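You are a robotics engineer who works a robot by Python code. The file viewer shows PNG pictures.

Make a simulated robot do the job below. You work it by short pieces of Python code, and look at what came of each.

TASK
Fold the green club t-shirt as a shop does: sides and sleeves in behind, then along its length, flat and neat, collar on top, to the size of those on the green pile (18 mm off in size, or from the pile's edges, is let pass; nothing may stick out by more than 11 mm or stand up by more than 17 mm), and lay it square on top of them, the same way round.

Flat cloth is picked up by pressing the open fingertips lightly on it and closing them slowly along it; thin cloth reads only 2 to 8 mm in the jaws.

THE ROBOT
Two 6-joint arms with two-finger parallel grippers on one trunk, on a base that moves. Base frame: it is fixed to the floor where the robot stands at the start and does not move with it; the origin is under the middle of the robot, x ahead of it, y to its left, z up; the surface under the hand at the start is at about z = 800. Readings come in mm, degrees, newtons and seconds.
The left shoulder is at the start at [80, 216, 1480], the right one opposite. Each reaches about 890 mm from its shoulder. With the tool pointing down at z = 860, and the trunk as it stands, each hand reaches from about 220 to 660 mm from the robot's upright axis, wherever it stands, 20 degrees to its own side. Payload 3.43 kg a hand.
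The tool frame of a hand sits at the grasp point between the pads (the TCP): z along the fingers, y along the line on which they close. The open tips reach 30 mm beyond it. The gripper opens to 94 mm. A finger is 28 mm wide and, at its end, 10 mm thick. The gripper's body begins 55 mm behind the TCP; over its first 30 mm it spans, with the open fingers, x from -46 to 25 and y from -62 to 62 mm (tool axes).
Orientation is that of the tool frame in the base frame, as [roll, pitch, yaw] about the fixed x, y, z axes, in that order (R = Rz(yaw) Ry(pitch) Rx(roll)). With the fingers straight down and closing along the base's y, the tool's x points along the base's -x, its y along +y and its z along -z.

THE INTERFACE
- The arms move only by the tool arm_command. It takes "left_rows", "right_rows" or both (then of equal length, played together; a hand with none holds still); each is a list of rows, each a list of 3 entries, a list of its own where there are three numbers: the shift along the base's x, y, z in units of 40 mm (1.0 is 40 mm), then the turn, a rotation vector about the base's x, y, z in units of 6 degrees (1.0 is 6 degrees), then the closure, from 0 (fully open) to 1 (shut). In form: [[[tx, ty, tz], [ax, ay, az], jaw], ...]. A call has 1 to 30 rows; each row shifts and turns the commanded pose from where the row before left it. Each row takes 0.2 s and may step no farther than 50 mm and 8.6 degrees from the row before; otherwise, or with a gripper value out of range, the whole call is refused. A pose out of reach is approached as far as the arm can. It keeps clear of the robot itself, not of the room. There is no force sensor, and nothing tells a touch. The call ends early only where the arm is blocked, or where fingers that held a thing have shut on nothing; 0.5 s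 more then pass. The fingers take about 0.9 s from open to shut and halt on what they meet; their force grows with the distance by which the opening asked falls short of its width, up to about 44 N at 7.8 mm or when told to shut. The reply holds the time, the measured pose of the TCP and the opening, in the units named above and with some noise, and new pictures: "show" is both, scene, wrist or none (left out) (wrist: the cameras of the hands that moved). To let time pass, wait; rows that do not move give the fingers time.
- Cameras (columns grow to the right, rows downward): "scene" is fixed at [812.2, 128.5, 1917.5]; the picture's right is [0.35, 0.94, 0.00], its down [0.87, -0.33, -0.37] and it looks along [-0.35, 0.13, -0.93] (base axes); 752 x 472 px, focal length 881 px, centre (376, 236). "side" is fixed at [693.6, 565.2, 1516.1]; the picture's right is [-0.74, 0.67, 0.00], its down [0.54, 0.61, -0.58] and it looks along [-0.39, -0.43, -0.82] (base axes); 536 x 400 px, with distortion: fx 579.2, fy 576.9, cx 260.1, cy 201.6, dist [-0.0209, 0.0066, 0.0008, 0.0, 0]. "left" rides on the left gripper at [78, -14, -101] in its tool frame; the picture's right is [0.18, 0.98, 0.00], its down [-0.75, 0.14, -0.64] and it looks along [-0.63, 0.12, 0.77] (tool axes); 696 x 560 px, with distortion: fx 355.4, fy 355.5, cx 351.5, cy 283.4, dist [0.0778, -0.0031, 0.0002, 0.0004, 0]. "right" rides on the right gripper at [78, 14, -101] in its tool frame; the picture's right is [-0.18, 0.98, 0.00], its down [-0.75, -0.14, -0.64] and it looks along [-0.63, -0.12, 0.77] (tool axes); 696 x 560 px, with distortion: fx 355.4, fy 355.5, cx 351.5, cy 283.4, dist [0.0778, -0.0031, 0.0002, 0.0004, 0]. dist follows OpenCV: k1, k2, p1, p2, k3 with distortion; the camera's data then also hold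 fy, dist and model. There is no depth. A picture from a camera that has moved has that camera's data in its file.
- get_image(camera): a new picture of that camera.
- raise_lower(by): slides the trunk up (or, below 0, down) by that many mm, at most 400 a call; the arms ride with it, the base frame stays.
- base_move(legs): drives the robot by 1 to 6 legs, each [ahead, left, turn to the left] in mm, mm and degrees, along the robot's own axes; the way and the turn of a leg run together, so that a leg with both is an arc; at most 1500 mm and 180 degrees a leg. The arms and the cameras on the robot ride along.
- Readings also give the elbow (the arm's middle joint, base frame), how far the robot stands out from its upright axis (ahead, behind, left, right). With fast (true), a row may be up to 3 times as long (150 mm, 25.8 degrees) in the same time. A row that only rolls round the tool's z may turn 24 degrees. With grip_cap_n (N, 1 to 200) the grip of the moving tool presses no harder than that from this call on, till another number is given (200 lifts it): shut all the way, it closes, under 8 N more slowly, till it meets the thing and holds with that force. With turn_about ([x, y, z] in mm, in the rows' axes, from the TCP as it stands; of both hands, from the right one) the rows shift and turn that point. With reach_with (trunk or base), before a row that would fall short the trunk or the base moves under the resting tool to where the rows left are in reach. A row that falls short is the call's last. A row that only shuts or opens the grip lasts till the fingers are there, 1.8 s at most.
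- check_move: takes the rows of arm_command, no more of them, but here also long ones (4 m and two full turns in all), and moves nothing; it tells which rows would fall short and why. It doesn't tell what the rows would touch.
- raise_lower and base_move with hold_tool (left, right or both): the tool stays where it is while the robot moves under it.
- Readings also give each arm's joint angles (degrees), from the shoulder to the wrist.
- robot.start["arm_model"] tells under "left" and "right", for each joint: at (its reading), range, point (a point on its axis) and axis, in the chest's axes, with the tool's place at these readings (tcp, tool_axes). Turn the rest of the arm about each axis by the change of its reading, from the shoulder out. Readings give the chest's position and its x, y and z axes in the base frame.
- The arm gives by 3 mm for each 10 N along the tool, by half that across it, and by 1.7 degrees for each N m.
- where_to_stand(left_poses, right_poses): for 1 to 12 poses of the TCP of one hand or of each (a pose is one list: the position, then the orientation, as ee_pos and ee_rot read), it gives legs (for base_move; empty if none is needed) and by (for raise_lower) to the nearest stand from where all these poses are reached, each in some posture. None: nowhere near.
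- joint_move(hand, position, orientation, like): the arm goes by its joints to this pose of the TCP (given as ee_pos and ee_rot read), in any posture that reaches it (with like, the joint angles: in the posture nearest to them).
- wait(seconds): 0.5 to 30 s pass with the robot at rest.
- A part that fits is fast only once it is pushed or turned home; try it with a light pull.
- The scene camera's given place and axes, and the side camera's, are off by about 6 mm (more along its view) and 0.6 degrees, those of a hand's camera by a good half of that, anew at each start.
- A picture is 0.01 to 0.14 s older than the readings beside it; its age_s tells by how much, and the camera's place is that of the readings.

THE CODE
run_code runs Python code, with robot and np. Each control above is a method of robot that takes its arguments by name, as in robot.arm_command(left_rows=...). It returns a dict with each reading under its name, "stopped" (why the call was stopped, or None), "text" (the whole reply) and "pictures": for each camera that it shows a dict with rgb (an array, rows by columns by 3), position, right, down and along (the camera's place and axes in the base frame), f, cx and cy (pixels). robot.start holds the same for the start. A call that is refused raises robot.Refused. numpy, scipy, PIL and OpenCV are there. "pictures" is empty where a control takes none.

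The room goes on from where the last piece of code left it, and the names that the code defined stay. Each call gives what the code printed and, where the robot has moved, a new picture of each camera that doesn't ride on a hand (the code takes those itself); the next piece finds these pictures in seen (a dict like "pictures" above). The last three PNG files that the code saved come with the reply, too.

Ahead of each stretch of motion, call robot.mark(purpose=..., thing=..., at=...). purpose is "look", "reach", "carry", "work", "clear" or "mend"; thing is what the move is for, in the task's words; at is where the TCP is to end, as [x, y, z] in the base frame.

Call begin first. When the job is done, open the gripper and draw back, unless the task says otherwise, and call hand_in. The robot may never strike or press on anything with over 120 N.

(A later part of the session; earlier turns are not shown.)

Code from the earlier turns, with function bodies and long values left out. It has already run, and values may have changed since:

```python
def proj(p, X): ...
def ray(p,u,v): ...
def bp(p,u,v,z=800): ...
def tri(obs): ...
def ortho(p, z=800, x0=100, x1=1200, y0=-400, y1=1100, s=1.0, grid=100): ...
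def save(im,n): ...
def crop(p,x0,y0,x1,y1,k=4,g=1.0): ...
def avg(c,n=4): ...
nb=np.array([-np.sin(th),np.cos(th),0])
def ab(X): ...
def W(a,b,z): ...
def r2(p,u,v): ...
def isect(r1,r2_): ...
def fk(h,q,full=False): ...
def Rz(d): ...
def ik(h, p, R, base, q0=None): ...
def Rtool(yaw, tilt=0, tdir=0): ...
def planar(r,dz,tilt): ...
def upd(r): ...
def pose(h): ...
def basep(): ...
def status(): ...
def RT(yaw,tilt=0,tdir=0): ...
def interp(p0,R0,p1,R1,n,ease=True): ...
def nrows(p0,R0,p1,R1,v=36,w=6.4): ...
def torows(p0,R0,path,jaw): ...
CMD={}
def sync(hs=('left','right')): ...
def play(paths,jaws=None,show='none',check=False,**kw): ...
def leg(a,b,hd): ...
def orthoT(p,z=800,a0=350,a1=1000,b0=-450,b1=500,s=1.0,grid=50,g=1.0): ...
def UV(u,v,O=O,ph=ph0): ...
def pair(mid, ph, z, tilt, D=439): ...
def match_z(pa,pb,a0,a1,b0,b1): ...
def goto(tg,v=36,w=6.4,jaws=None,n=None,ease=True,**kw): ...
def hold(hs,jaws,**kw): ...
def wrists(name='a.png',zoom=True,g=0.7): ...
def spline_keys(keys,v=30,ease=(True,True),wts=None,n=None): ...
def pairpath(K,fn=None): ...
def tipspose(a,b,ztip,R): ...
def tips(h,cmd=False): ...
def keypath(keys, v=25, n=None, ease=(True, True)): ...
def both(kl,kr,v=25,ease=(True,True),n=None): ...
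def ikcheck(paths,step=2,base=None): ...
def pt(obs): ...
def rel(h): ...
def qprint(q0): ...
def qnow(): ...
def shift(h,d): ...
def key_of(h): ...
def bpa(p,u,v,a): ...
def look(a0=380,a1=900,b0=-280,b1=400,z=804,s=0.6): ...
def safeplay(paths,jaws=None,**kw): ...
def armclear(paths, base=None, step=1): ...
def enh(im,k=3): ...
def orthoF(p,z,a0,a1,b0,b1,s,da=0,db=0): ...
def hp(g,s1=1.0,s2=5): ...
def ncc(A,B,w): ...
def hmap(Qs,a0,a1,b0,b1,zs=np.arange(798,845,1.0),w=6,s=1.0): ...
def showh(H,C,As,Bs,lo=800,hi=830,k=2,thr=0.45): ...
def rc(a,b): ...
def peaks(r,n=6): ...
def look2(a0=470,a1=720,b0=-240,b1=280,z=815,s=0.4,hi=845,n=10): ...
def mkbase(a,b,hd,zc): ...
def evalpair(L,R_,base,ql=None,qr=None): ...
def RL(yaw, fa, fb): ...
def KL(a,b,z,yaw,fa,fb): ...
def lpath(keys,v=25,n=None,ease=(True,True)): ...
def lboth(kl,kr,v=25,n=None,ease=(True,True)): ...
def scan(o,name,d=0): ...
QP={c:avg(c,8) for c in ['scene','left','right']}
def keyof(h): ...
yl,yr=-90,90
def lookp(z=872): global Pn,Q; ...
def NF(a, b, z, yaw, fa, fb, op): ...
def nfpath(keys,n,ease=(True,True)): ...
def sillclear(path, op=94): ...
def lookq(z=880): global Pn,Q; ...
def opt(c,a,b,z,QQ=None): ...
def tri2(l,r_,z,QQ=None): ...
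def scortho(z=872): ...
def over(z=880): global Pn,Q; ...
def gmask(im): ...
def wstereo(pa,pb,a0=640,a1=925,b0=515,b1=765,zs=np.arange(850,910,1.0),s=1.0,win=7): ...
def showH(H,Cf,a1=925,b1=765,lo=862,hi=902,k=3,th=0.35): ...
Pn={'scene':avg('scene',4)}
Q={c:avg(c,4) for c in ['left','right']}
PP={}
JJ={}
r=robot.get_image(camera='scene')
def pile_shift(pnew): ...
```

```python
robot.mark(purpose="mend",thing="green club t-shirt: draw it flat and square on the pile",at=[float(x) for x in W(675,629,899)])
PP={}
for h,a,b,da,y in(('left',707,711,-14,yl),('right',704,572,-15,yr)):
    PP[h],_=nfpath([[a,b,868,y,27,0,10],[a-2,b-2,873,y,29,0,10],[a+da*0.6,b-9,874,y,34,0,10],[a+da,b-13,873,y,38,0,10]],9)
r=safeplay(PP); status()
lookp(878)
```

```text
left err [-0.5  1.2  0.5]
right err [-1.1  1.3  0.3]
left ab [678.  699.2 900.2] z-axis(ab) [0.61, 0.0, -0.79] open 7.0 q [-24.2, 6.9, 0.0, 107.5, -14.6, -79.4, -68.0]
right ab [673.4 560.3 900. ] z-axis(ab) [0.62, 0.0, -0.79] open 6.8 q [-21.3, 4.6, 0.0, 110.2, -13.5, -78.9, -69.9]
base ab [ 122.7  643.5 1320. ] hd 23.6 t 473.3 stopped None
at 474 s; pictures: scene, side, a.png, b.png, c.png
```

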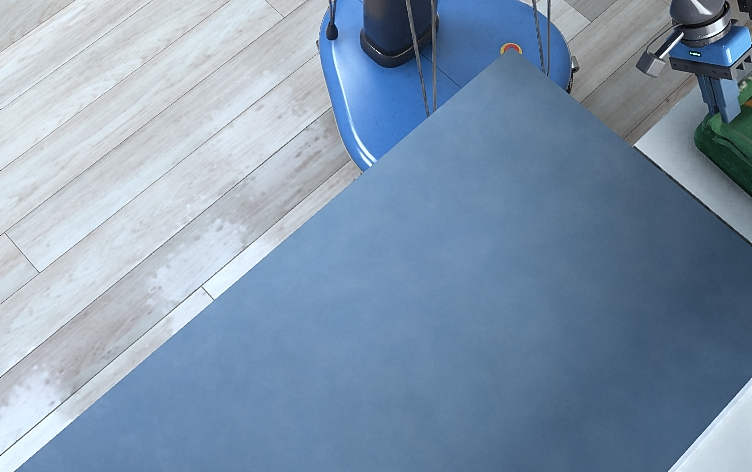

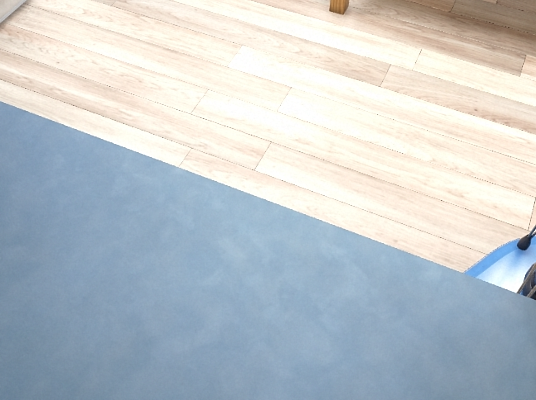

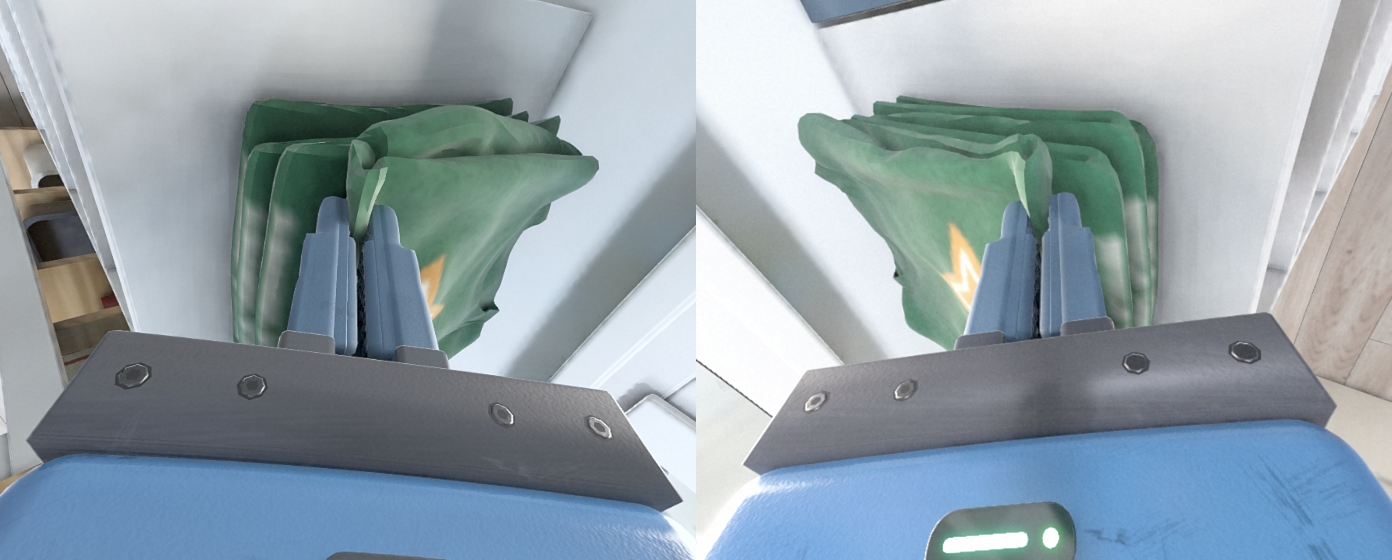

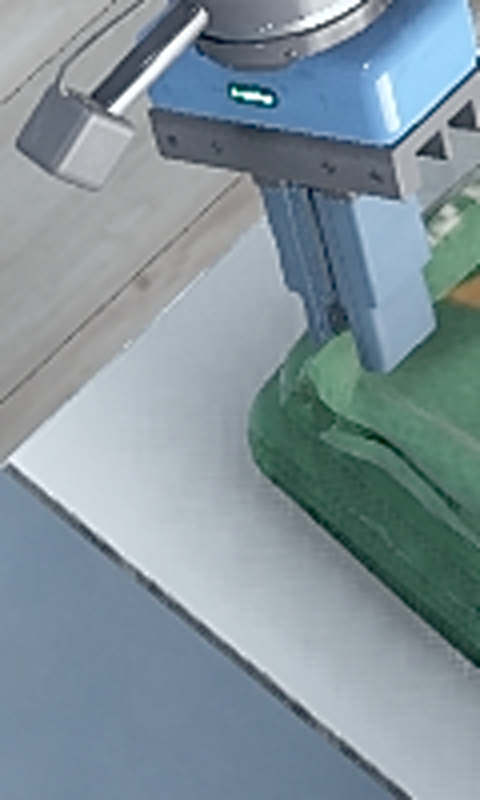

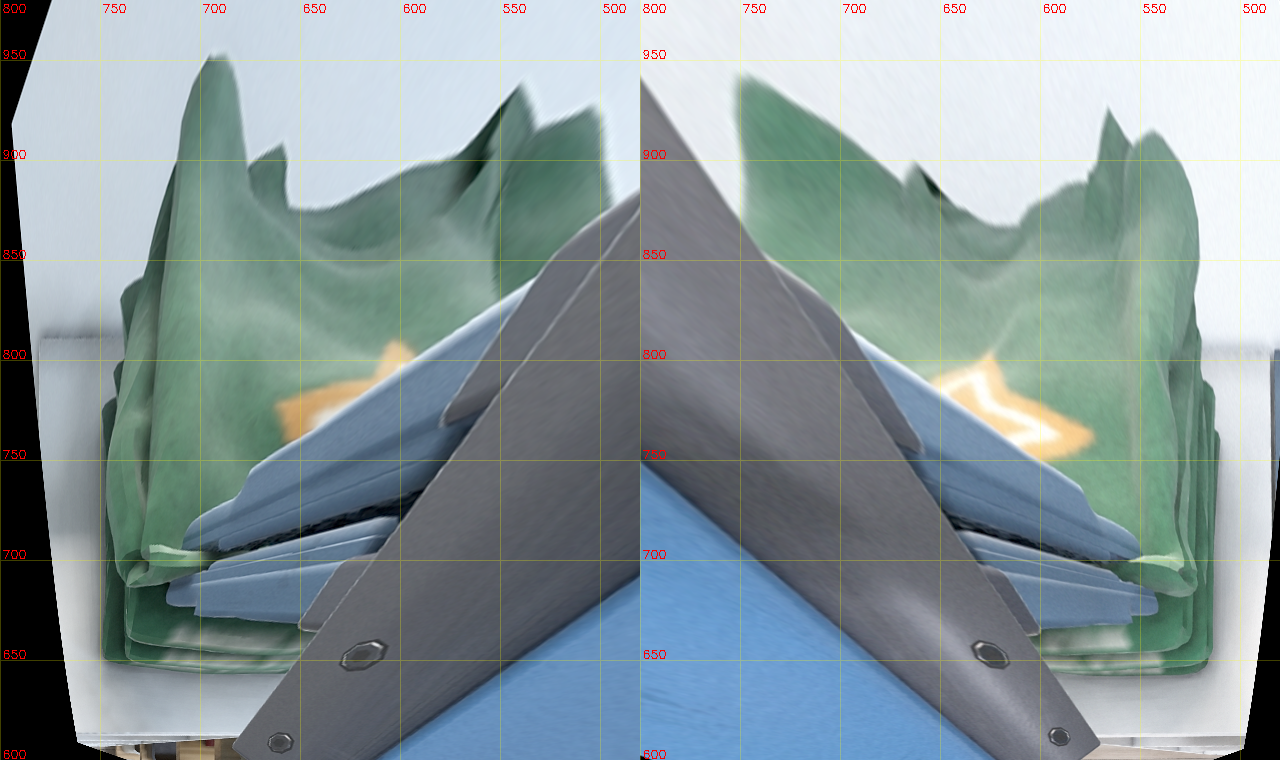

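```python
print('Lcol',tri2((908,659),(899,663),878),'Rcol',tri2((939,539),(926,566),878))
print('Lsh',tri2((952,695),(944,751),878),'Rsh',tri2((927,503),(915,543),878),'star',tri2((809,601),(803,625),878))
save(np.hstack([crop(Q['left'],330,80,620,370,2.9,0.6),crop(Q['right'],80,80,370,370,2.9,0.6)]),'a.png')
```

```text
Lcol (array([898.5, 662.5, 879.5]), np.float64(1.8)) Rcol (array([907.3, 561.2, 885. ]), np.float64(2.5))
Lsh (array([890.7, 709.4, 893.3]), np.float64(1.8)) Rsh (array([885.9, 537.5, 888.2]), np.float64(2.7)) star (array([790.8, 616.2, 884.9]), np.float64(1.8))
at 474 s; pictures: a.png
```

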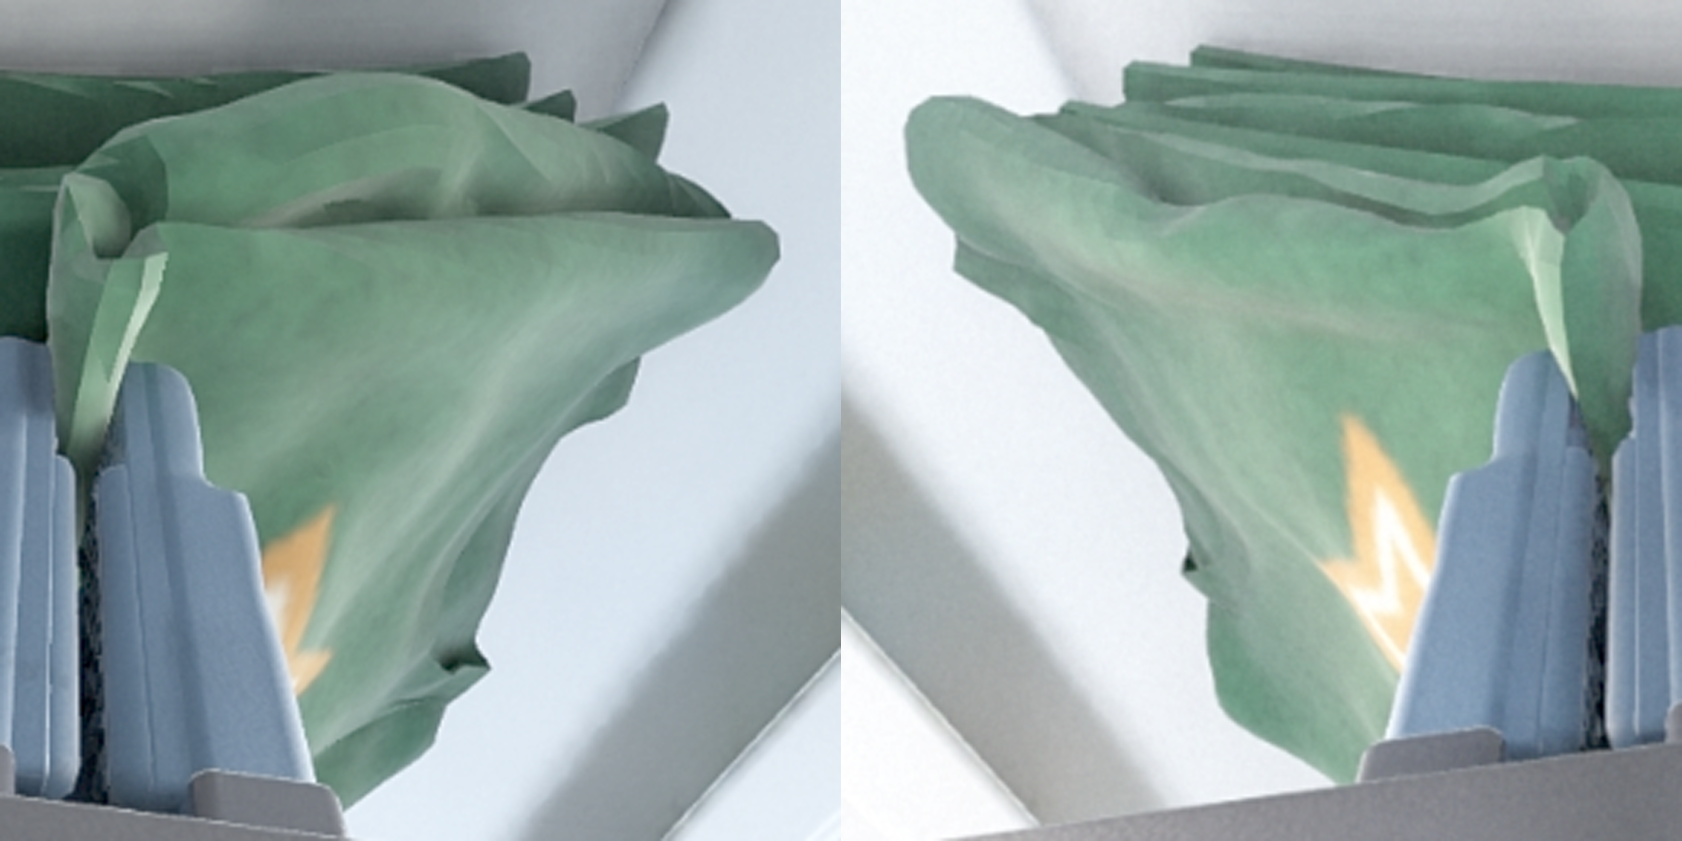

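```python
from scipy.spatial.transform import Rotation as Rot
c0=W(693,585,0); PP={}
for h in('left','right'):
    p,R=CMD[h]; L=[]
    for s in np.linspace(0,1,8)[1:]:
        e=s*s*(3-2*s); Rz=Rot.from_euler('z',4.0*e,degrees=True).as_matrix()
        L.append((c0+Rz@(p-c0)-2*e*nb,Rz@R))
    PP[h]=L
r=safeplay(PP); status()
lookp(880)
```

```text
left err [-0.8  1.4 -0.2]
right err [-1.6  1.6 -0.1]
left ab [669.8 696.1 899.5] z-axis(ab) [0.61, 0.04, -0.79] open 7.2 q [-26.2, 6.4, 0.0, 107.9, -17.8, -80.6, -62.5]
right ab [674.8 557.3 899.6] z-axis(ab) [0.62, 0.04, -0.78] open 6.8 q [-19.6, 4.1, 0.0, 110.6, -10.2, -77.6, -74.9]
base ab [ 122.7  643.5 1320. ] hd 23.6 t 475.7 stopped None
at 476 s; pictures: scene, side, a.png, b.png, c.png
```

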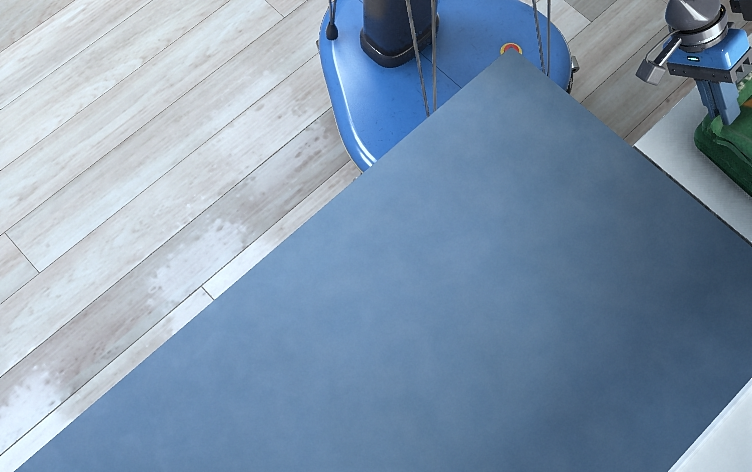

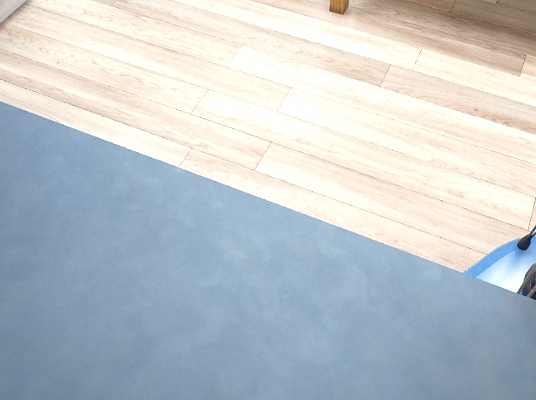

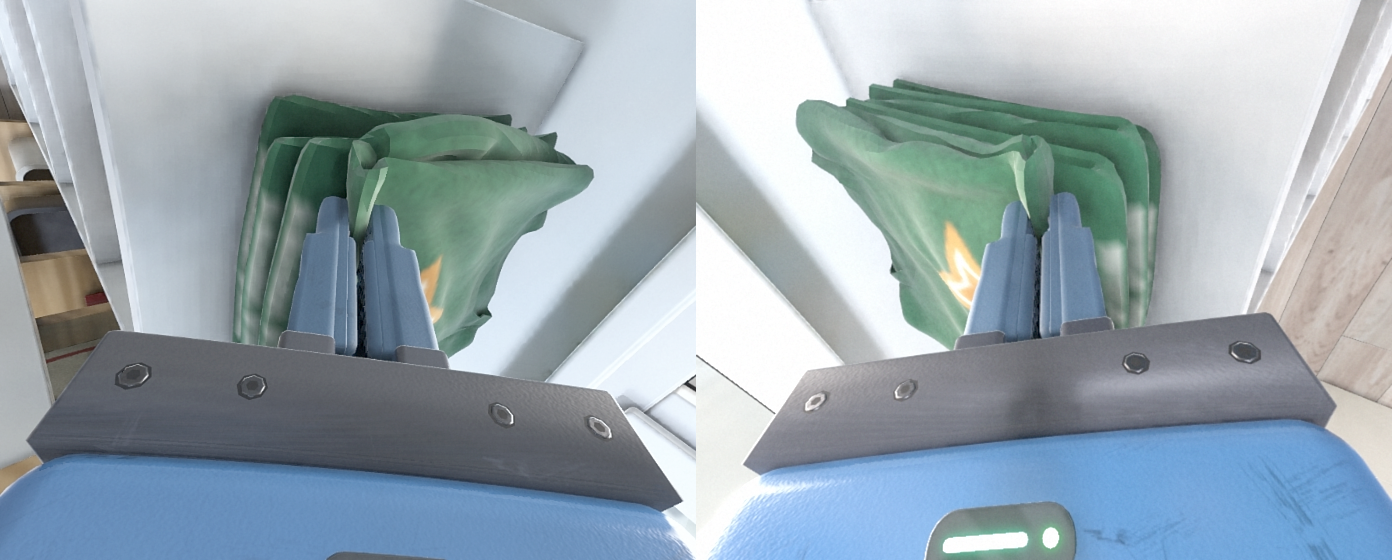

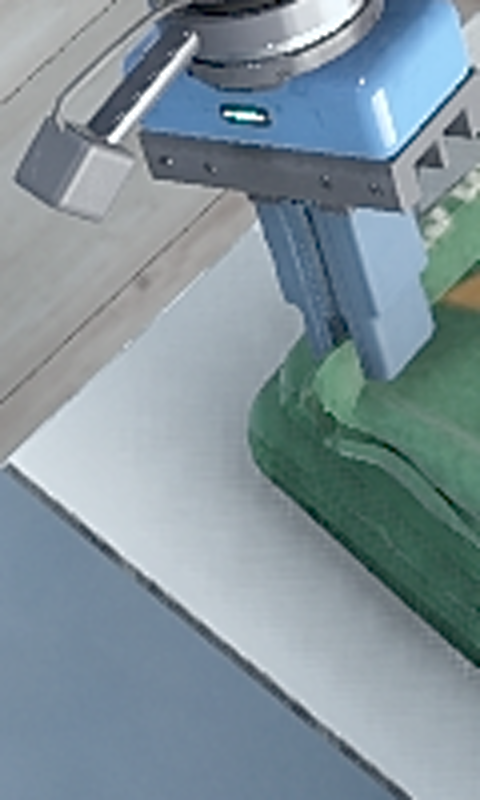

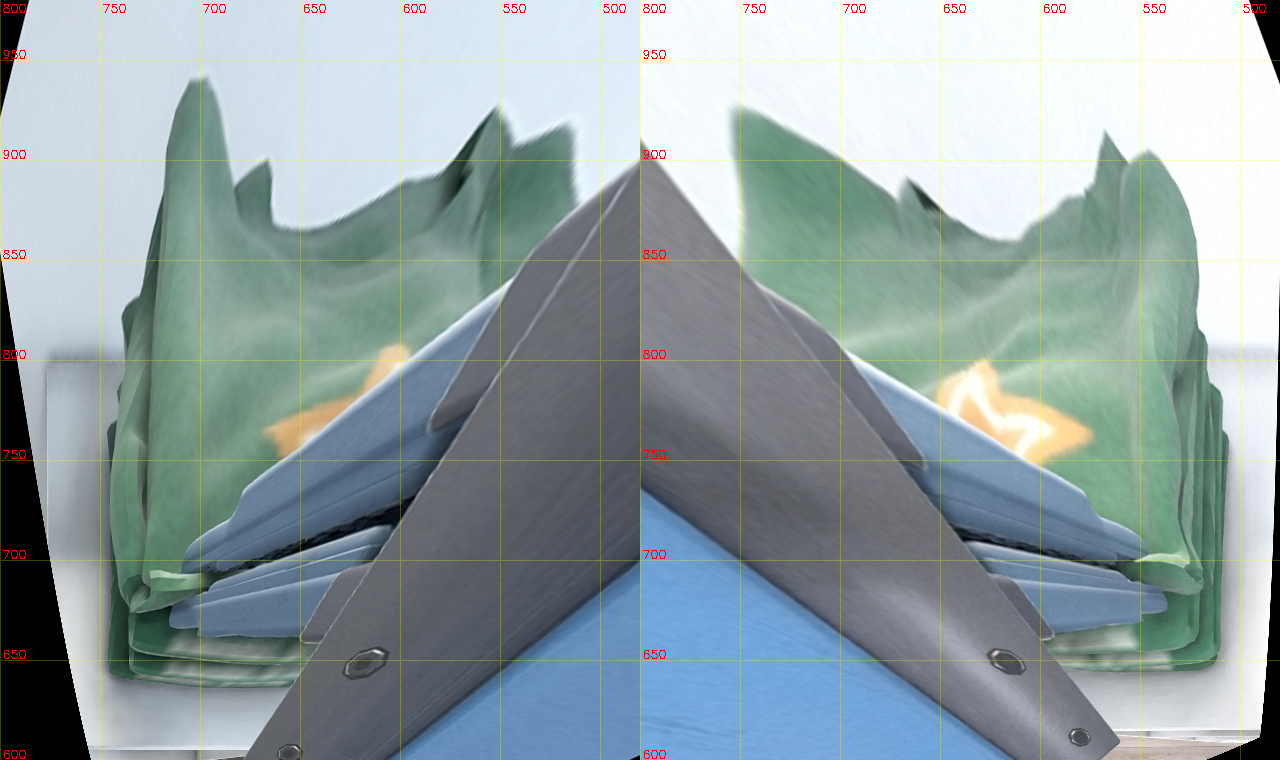

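```python
print('Lcol',tri2((901,666),(892,667),880),'Rcol',tri2((928,551),(915,567),880))
print('Lsh',tri2((941,701),(929,753),880),'Rsh',tri2((918,517),(905,546),880),'star',tri2((808,601),(800,628),880))
print([ab(Q[c]['position']) for c in Q])
```

```text
Lcol (array([894.1, 668.2, 880.7]), np.float64(1.6)) Rcol (array([906.8, 564.4, 884. ]), np.float64(2.4))
Lsh (array([882.1, 712.4, 894. ]), np.float64(1.6)) Rsh (array([885.9, 541.4, 887.3]), np.float64(2.6)) star (array([786.7, 617.1, 887.5]), np.float64(1.8))
[array([591.2, 768.9, 970. ]), array([606.5, 475.2, 969.4])]
at 476 s; pictures: none, as the robot has not moved
```

```python
robot.mark(purpose="reach",thing="shoulders of the green club t-shirt",at=[float(x) for x in W(800,628,980)])
PP={};JJ={}
for h,b2,y in(('left',706,yl),('right',552,yr)):
    k=keyof(h); b=k[1]
    p0=lpath([k,[k[0]-4,b,k[2]+9,k[3],k[4]+2,k[5]]],n=3)
    p1=lpath([[k[0]-4,b,k[2]+9,k[3],k[4]+2,k[5]],[k[0]-22,b,912,k[3],38,1],[700,(b+b2)/2,948,y,26,0],[760,b2,957,y,14,0],[795,b2,955,y,8,0]],n=12)
    PP[h]=p0+p1; JJ[h]=[1-36/94]*len(PP[h])
ikcheck(PP,1); print(armclear(PP,step=3))
r=safeplay(PP,JJ,grip_cap_n=200); status()
over(882)
```

```text
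Traceback (most recent call last):
  File "code136", line 5, in <lambda>
    best=min(np.arange(-180,180,0.1),key=lambda y:np.linalg.norm(RL(y,tilt*za/n,tilt*zb/n)-R))
                                                                 ~~^^^^^^^^^^^^^^^^^^^^^^^
  File "code97", line 3, in RL
    return RT(yaw,np.hypot(fa,fb),np.degrees(np.arctan2(fb,fa)))
  File "code8", line 13, in RT
    def RT(yaw,tilt=0,tdir=0): return Rtool(yaw+TH,tilt,tdir+TH)   # angles in the table frame
                                      ~~~~~^^^^^^^^^^^^^^^^^^^^^
  File "code5", line 31, in Rtool
    R=Rz(yaw)@np.diag([-1.,1,-1])
      ~~^^^^^
TypeError: 'numpy.ndarray' object is not callable
at 476 s; pictures: none, as the robot has not moved
```

```python
def Rz(d): return Rot.from_euler('z',d,degrees=True).as_matrix()
for h in('left','right'):
    k=keyof(h); print(np.round(k,1),np.round(np.linalg.norm(RL(*k[3:])-CMD[h][1]),4))
robot.mark(purpose="reach",thing="shoulders of the green club t-shirt",at=[float(x) for x in W(800,628,980)])
PP={};JJ={}
for h,b2,y in(('left',706,yl),('right',552,yr)):
    k=keyof(h); b=k[1]; assert abs(k[3]-y)<10
    pa=lpath([k,[k[0]-4,b,k[2]+9,k[3],k[4]+2,k[5]]],n=3)
    pb=lpath([[k[0]-4,b,k[2]+9,k[3],k[4]+2,k[5]],[k[0]-22,b,912,k[3],38,1],[700,(b+b2)/2,948,y,26,0],[760,b2,957,y,14,0],[795,b2,955,y,8,0]],n=12)
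    PP[h]=pa+pb; JJ[h]=[1-36/94]*len(PP[h])
ikcheck(PP,1); print(armclear(PP,step=3))
r=safeplay(PP,JJ,grip_cap_n=200); status()
over(882)
```

```text
[689.  696.  876.1 -86.   37.9   2.7] 0.0
[694.8 557.1 876.1  94.   37.9   2.7] 0.0
left maxerr 0.0 qmin [ -28.4    5.1    0.    70.7  -19.8 -109.1  -75.5] qmax [-15.9  44.3   0.  116.   -2.2 -80.1 -61.3]
right maxerr 0.0 qmin [ -20.3    2.2    0.    74.7  -11.8 -110.5  -78.2] qmax [-11.8  42.2   0.  119.   -1.8 -77.1 -75.6]
[139 139 142 150 154]
left err [-0.1  1.4  0.3]
right err [-0.5  0.6 -0.1]
left ab [790.7 707.4 985. ] z-axis(ab) [0.14, -0.0, -0.99] open 36.3 q [-15.0, 44.1, 0.0, 71.3, -2.0, -107.9, -76.1]
right ab [790.4 552.6 984.6] z-axis(ab) [0.14, 0.0, -0.99] open 35.7 q [-12.6, 42.6, 0.0, 74.1, -1.8, -108.8, -77.6]
base ab [ 122.7  643.5 1320. ] hd 23.6 t 479.8 stopped None
[array([ 762.5,  785.3, 1083.1]), array([ 761.9,  475.6, 1081.7])]
at 480 s; pictures: scene, side, a.png, b.png, c.png
```

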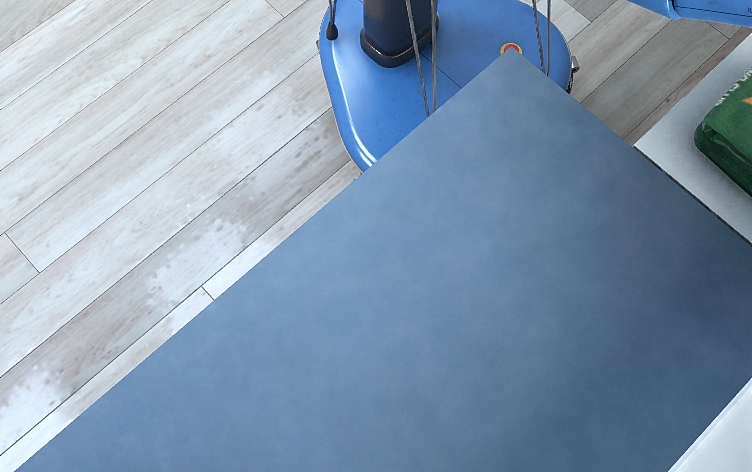

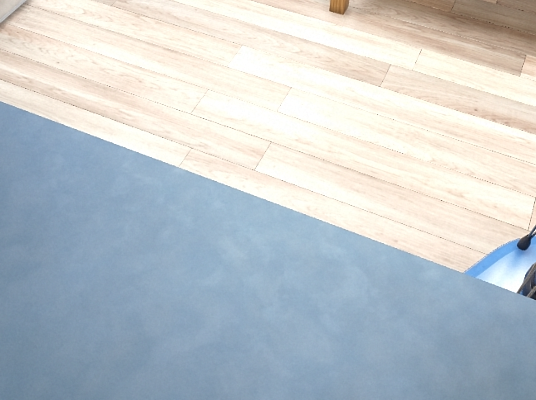

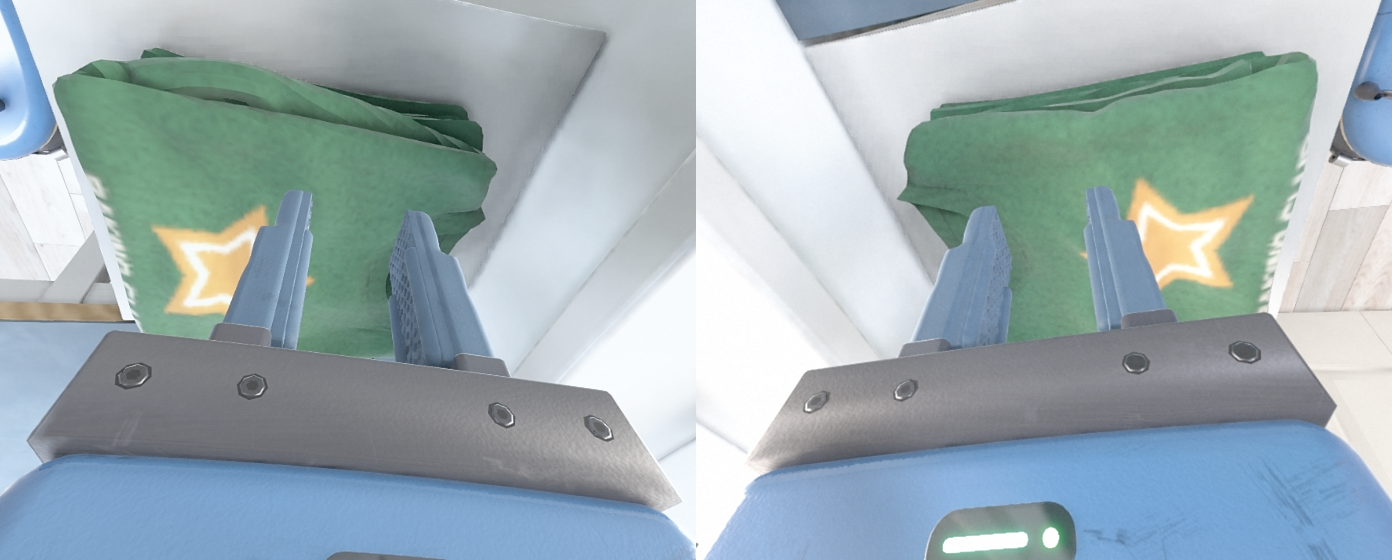

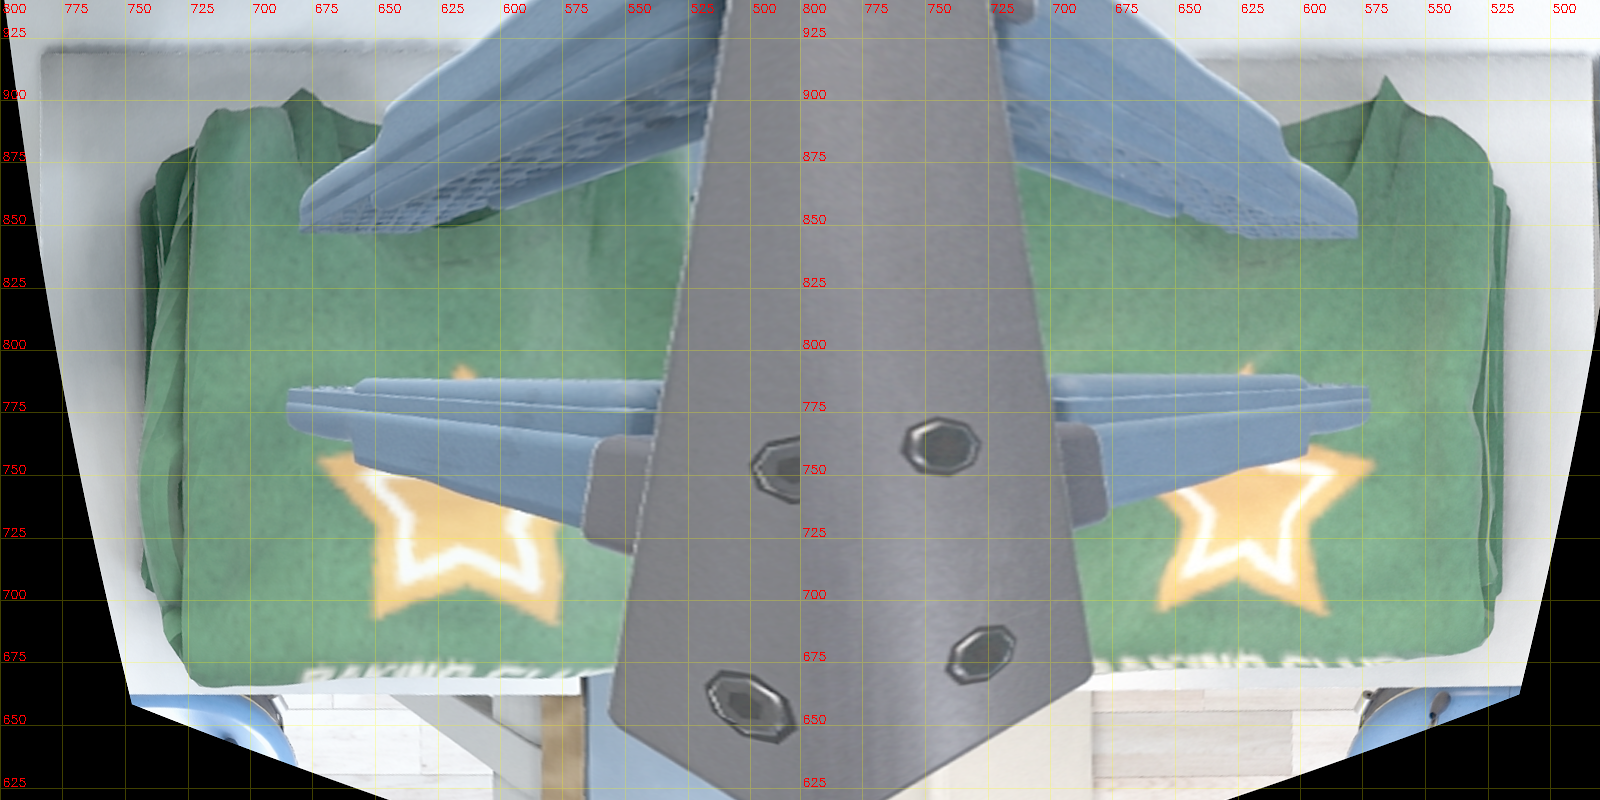

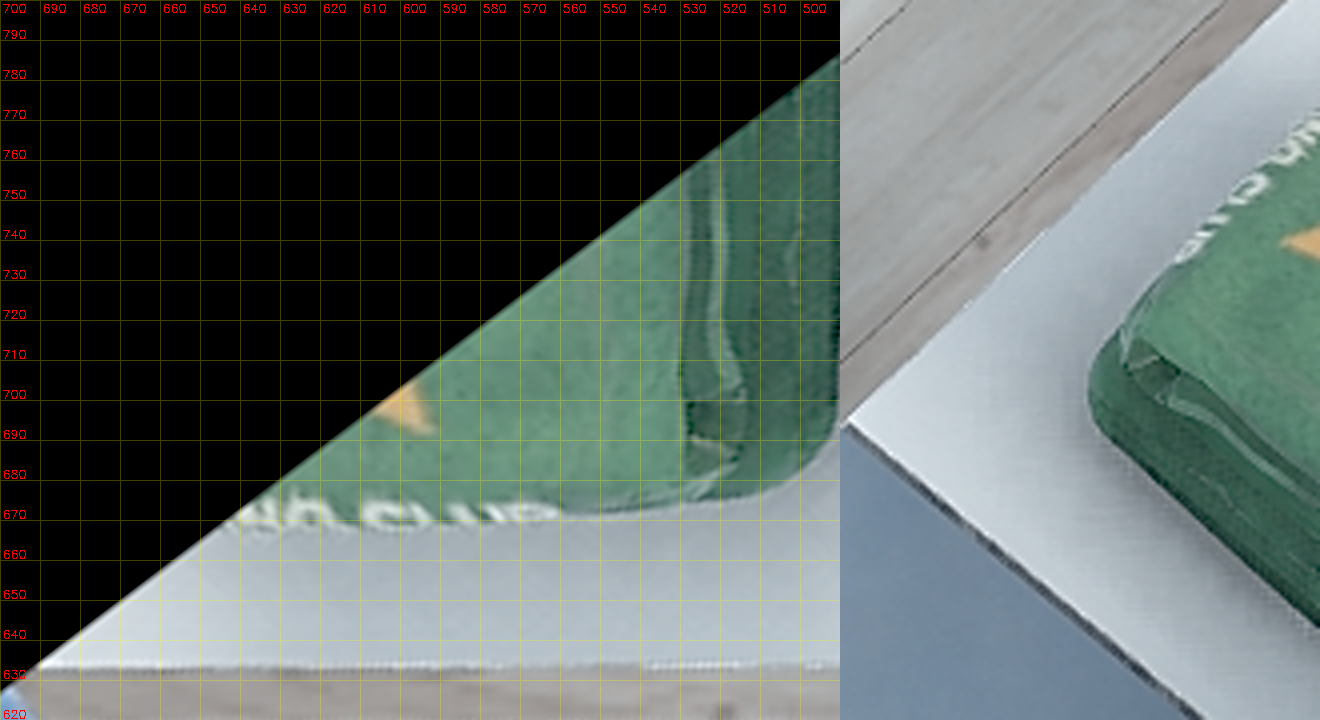

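```python
Q={c:avg(c,5) for c in ['left','right']}; Qov=Q
H,Cf=wstereo(Q['left'],Q['right'],zs=np.arange(868,905,1.0),win=6)
save(showH(H,Cf),'d.png')
save(np.vstack([crop(Q['left'],40,30,520,240,3.3,0.55),crop(Q['right'],180,30,660,240,3.3,0.55)]),'a.png')
save(np.hstack([orthoT(Q['left'],872,650,920,690,770,0.3,10,0.55),orthoT(Q['right'],872,650,920,500,580,0.3,10,0.55)]),'b.png')
```

```text
at 480 s; pictures: d.png, a.png, b.png
```

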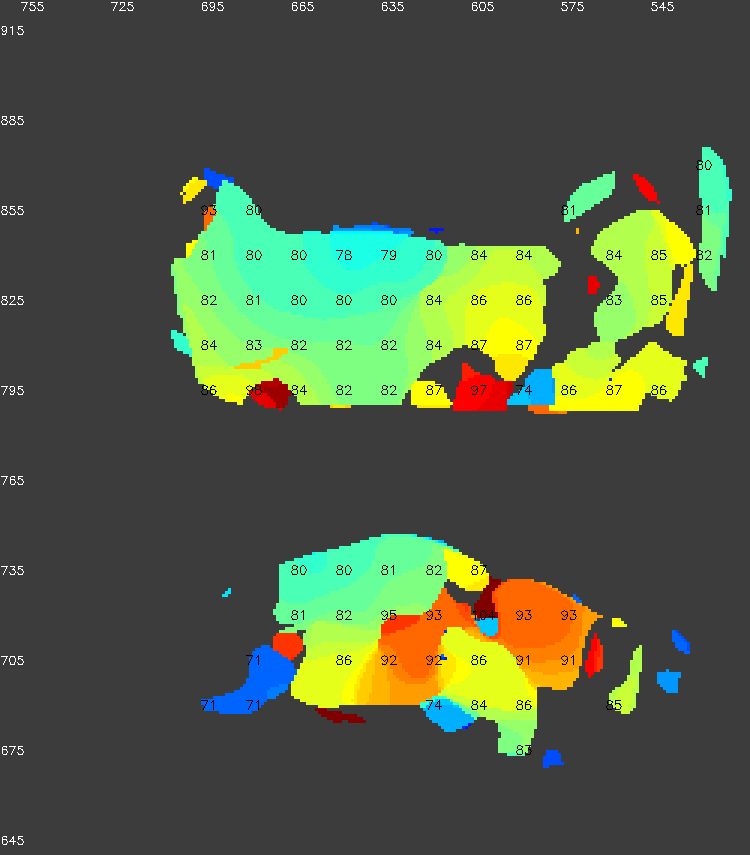

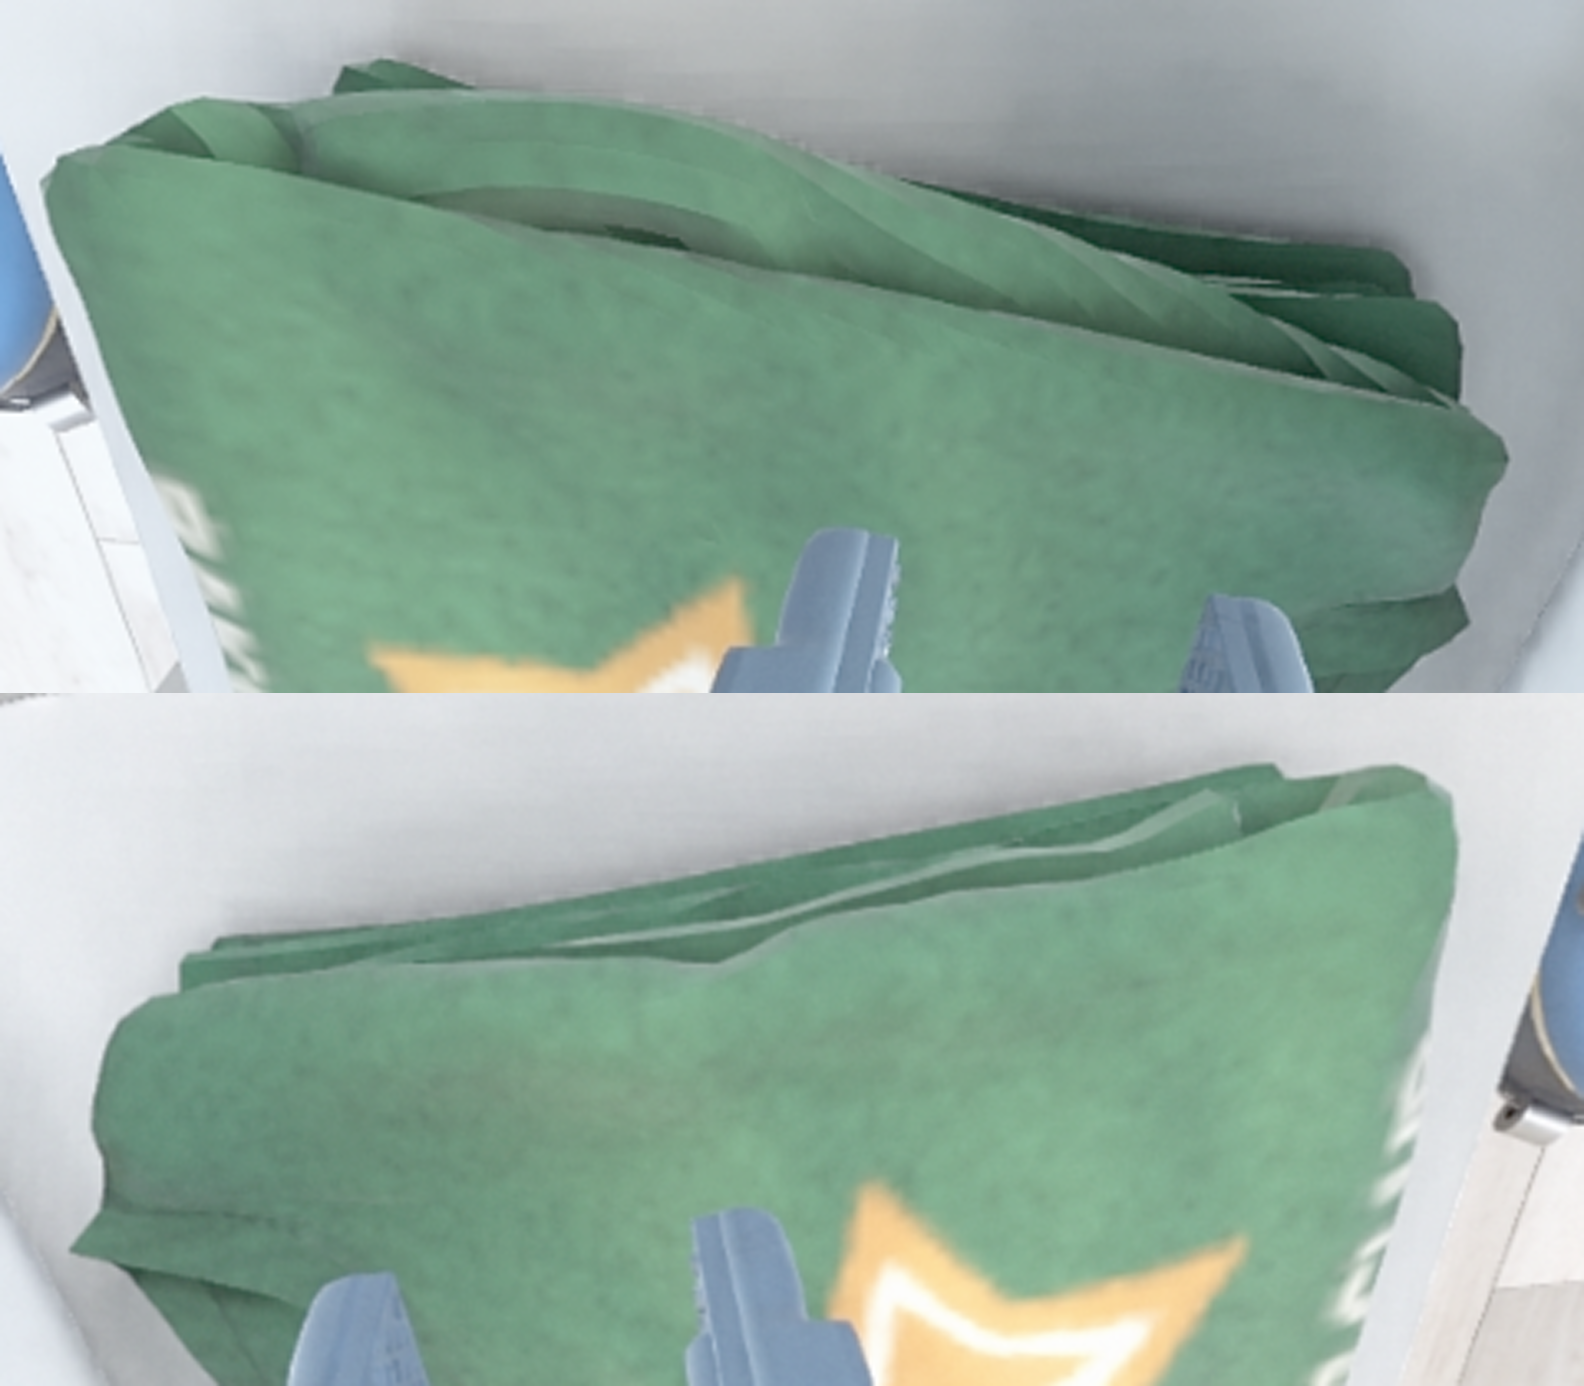

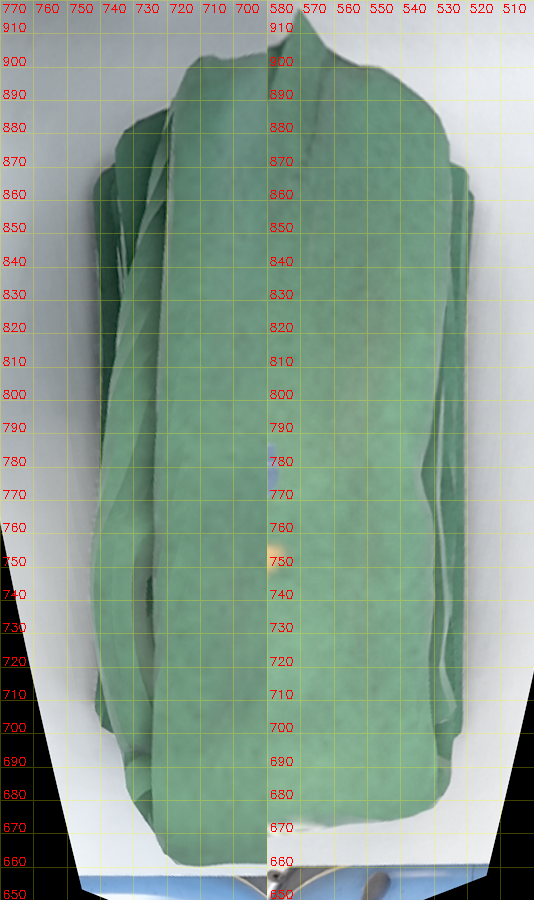

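```python
robot.mark(purpose="work",thing="green club t-shirt: pat its sides square",at=[float(x) for x in W(740,737,888)])
kl=keyof('left'); kr=keyof('right')
A=lboth([kl,[765,748,928,yl,4,-4],[743,770,885,yl,1,-8],[740,771,849,yl,0,-10]],
        [kr,[812,516,930,yr,6,0],[824,499,893,yr,4,0],[826,497,862,yr,4,0]],n=9)
B=lboth([[740,771,849,yl,0,-10],[740,757,849,yl,0,-10],[740,748,851,yl,0,-11],[740,740,857,yl,0,-12],[740,731,859,yl,0,-12]],
        [[826,497,862,yr,4,0],[826,506,862,yr,4,0],[826,512,862,yr,4,0],[826,518,863,yr,4,0],[826,524,864,yr,4,0]],n=10)
PP={h:A[h]+B[h]+B[h][-1:]*2 for h in A}
ikcheck(PP,1); print(sillclear(PP['right'],48))
r=safeplay(PP,{'left':[1-36/94]*len(PP['left']),'right':[1-48/94]*len(PP['left'])}); status()
Q=wrists('a.png',zoom=False,g=0.6)
```

```text
n 9 dist [166. 189. 218. 242. 265. 281. 286. 287. 287.]
n 10 dist [284. 279. 270. 262. 254. 247. 240. 233. 227. 224.]
left maxerr 0.0 qmin [ -15.2   32.5    0.    71.9   -1.5 -110.8  -82.4] qmax [  -5.7   43.5    0.    78.1   12.3 -103.3  -76. ]
right maxerr 0.0 qmin [ -11.2   42.4    0.    48.3   -1.7 -108.8  -83.6] qmax [ -5.8  47.5   0.   73.9  -0.5 -91.9 -78.8]
[831. 836. 842. 848. 855. 861. 881. 882. 882. 882. 882. 882. 882. 882. 882. 882. 882. 882. 882. 882. 882.]
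left err [-0.3  0.6  0.5]
right err [-0.9  1.6  0.1]
left ab [739.7 737.8 888.8] z-axis(ab) [0.0, -0.21, -0.98] open 36.1 q [-8.2, 33.2, 0.0, 72.9, 12.3, -104.1, -78.9]
right ab [823.  525.6 894. ] z-axis(ab) [0.07, -0.0, -1.0] open 47.9 q [-9.2, 48.0, 0.0, 47.5, -0.8, -91.4, -80.5]
base ab [ 122.7  643.5 1320. ] hd 23.6 t 484.3 stopped None
at 485 s; pictures: scene, side, a.png
```

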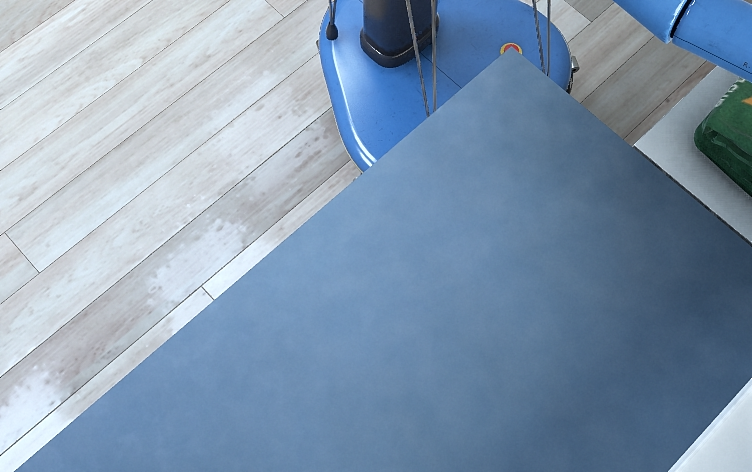

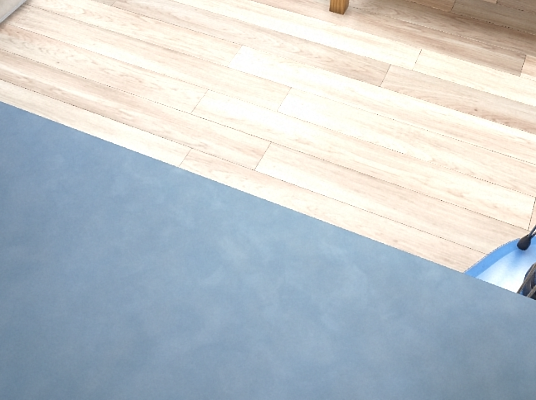

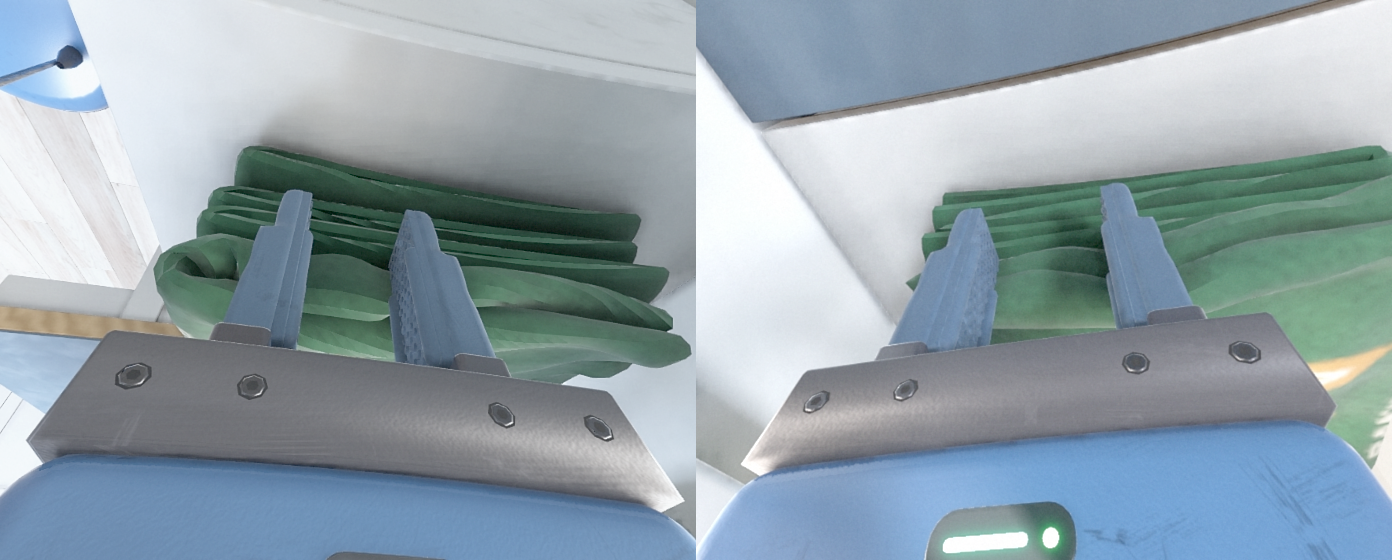

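```python
robot.mark(purpose="clear",thing="green club t-shirt",at=[float(x) for x in W(745,631,1005)])
PP=lboth([[740,731,859,yl,0,-12],[740,752,866,yl,1,-11],[742,756,905,yl,7,-7],[748,735,955,yl,15,-2],[752,708,975,yl,19,0]],
        [[826,524,864,yr,4,0],[825,506,869,yr,4,0],[812,503,908,yr,9,0],[778,526,955,yr,16,0],[752,554,975,yr,19,0]],n=11)
ikcheck(PP,1); print(armclear(PP,step=2))
r=safeplay(PP,{'left':[1-36/94]*5+[0.0]*6,'right':[1-48/94]*5+[0.0]*6}); status()
Q={c:avg(c,5) for c in ['left','right']}; Qov2=Q
H,Cf=wstereo(Q['left'],Q['right'],zs=np.arange(868,907,1.0),win=6)
save(showH(H,Cf),'d.png')
save(np.hstack([orthoT(Q[c],884,620,940,480,800,0.4,25,0.55) for c in Q]),'a.png')
save(np.hstack([orthoT(Q['left'],872,650,920,690,770,0.3,10,0.55),orthoT(Q['right'],872,650,920,500,580,0.3,10,0.55)]),'b.png')
print([ab(Q[c]['position']) for c in Q])
```

```text
n 11 dist [239. 260. 263. 263. 260. 247. 228. 209. 185. 164. 154.]
left maxerr 0.0 qmin [ -18.4   30.8    0.    73.2   -6.  -110.   -80.1] qmax [  -7.3   33.1    0.    95.2   12.  -104.2  -75.2]
right maxerr 0.0 qmin [ -14.3   30.6    0.    49.1   -5.1 -110.3  -82.9] qmax [ -6.6  47.2   0.   98.2  -0.5 -92.3 -77.7]
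[254 276 268 232 186 154]
left err [-0.3  0.5  0. ]
right err [-0.3  1.4 -0.1]
left ab [ 742.   708.5 1003.4] z-axis(ab) [0.33, 0.0, -0.94] open 93.7 q [-17.5, 31.9, 0.0, 95.9, -6.0, -109.4, -75.7]
right ab [ 741.9  555.4 1003.3] z-axis(ab) [0.32, 0.0, -0.95] open 93.5 q [-15.3, 31.1, 0.0, 97.4, -5.4, -110.2, -77.0]
base ab [ 122.7  643.5 1320. ] hd 23.6 t 487.3 stopped None
[array([ 695. ,  785.9, 1094.4]), array([ 695.6,  478.6, 1093.5])]
at 487 s; pictures: scene, side, d.png, a.png, b.png
```

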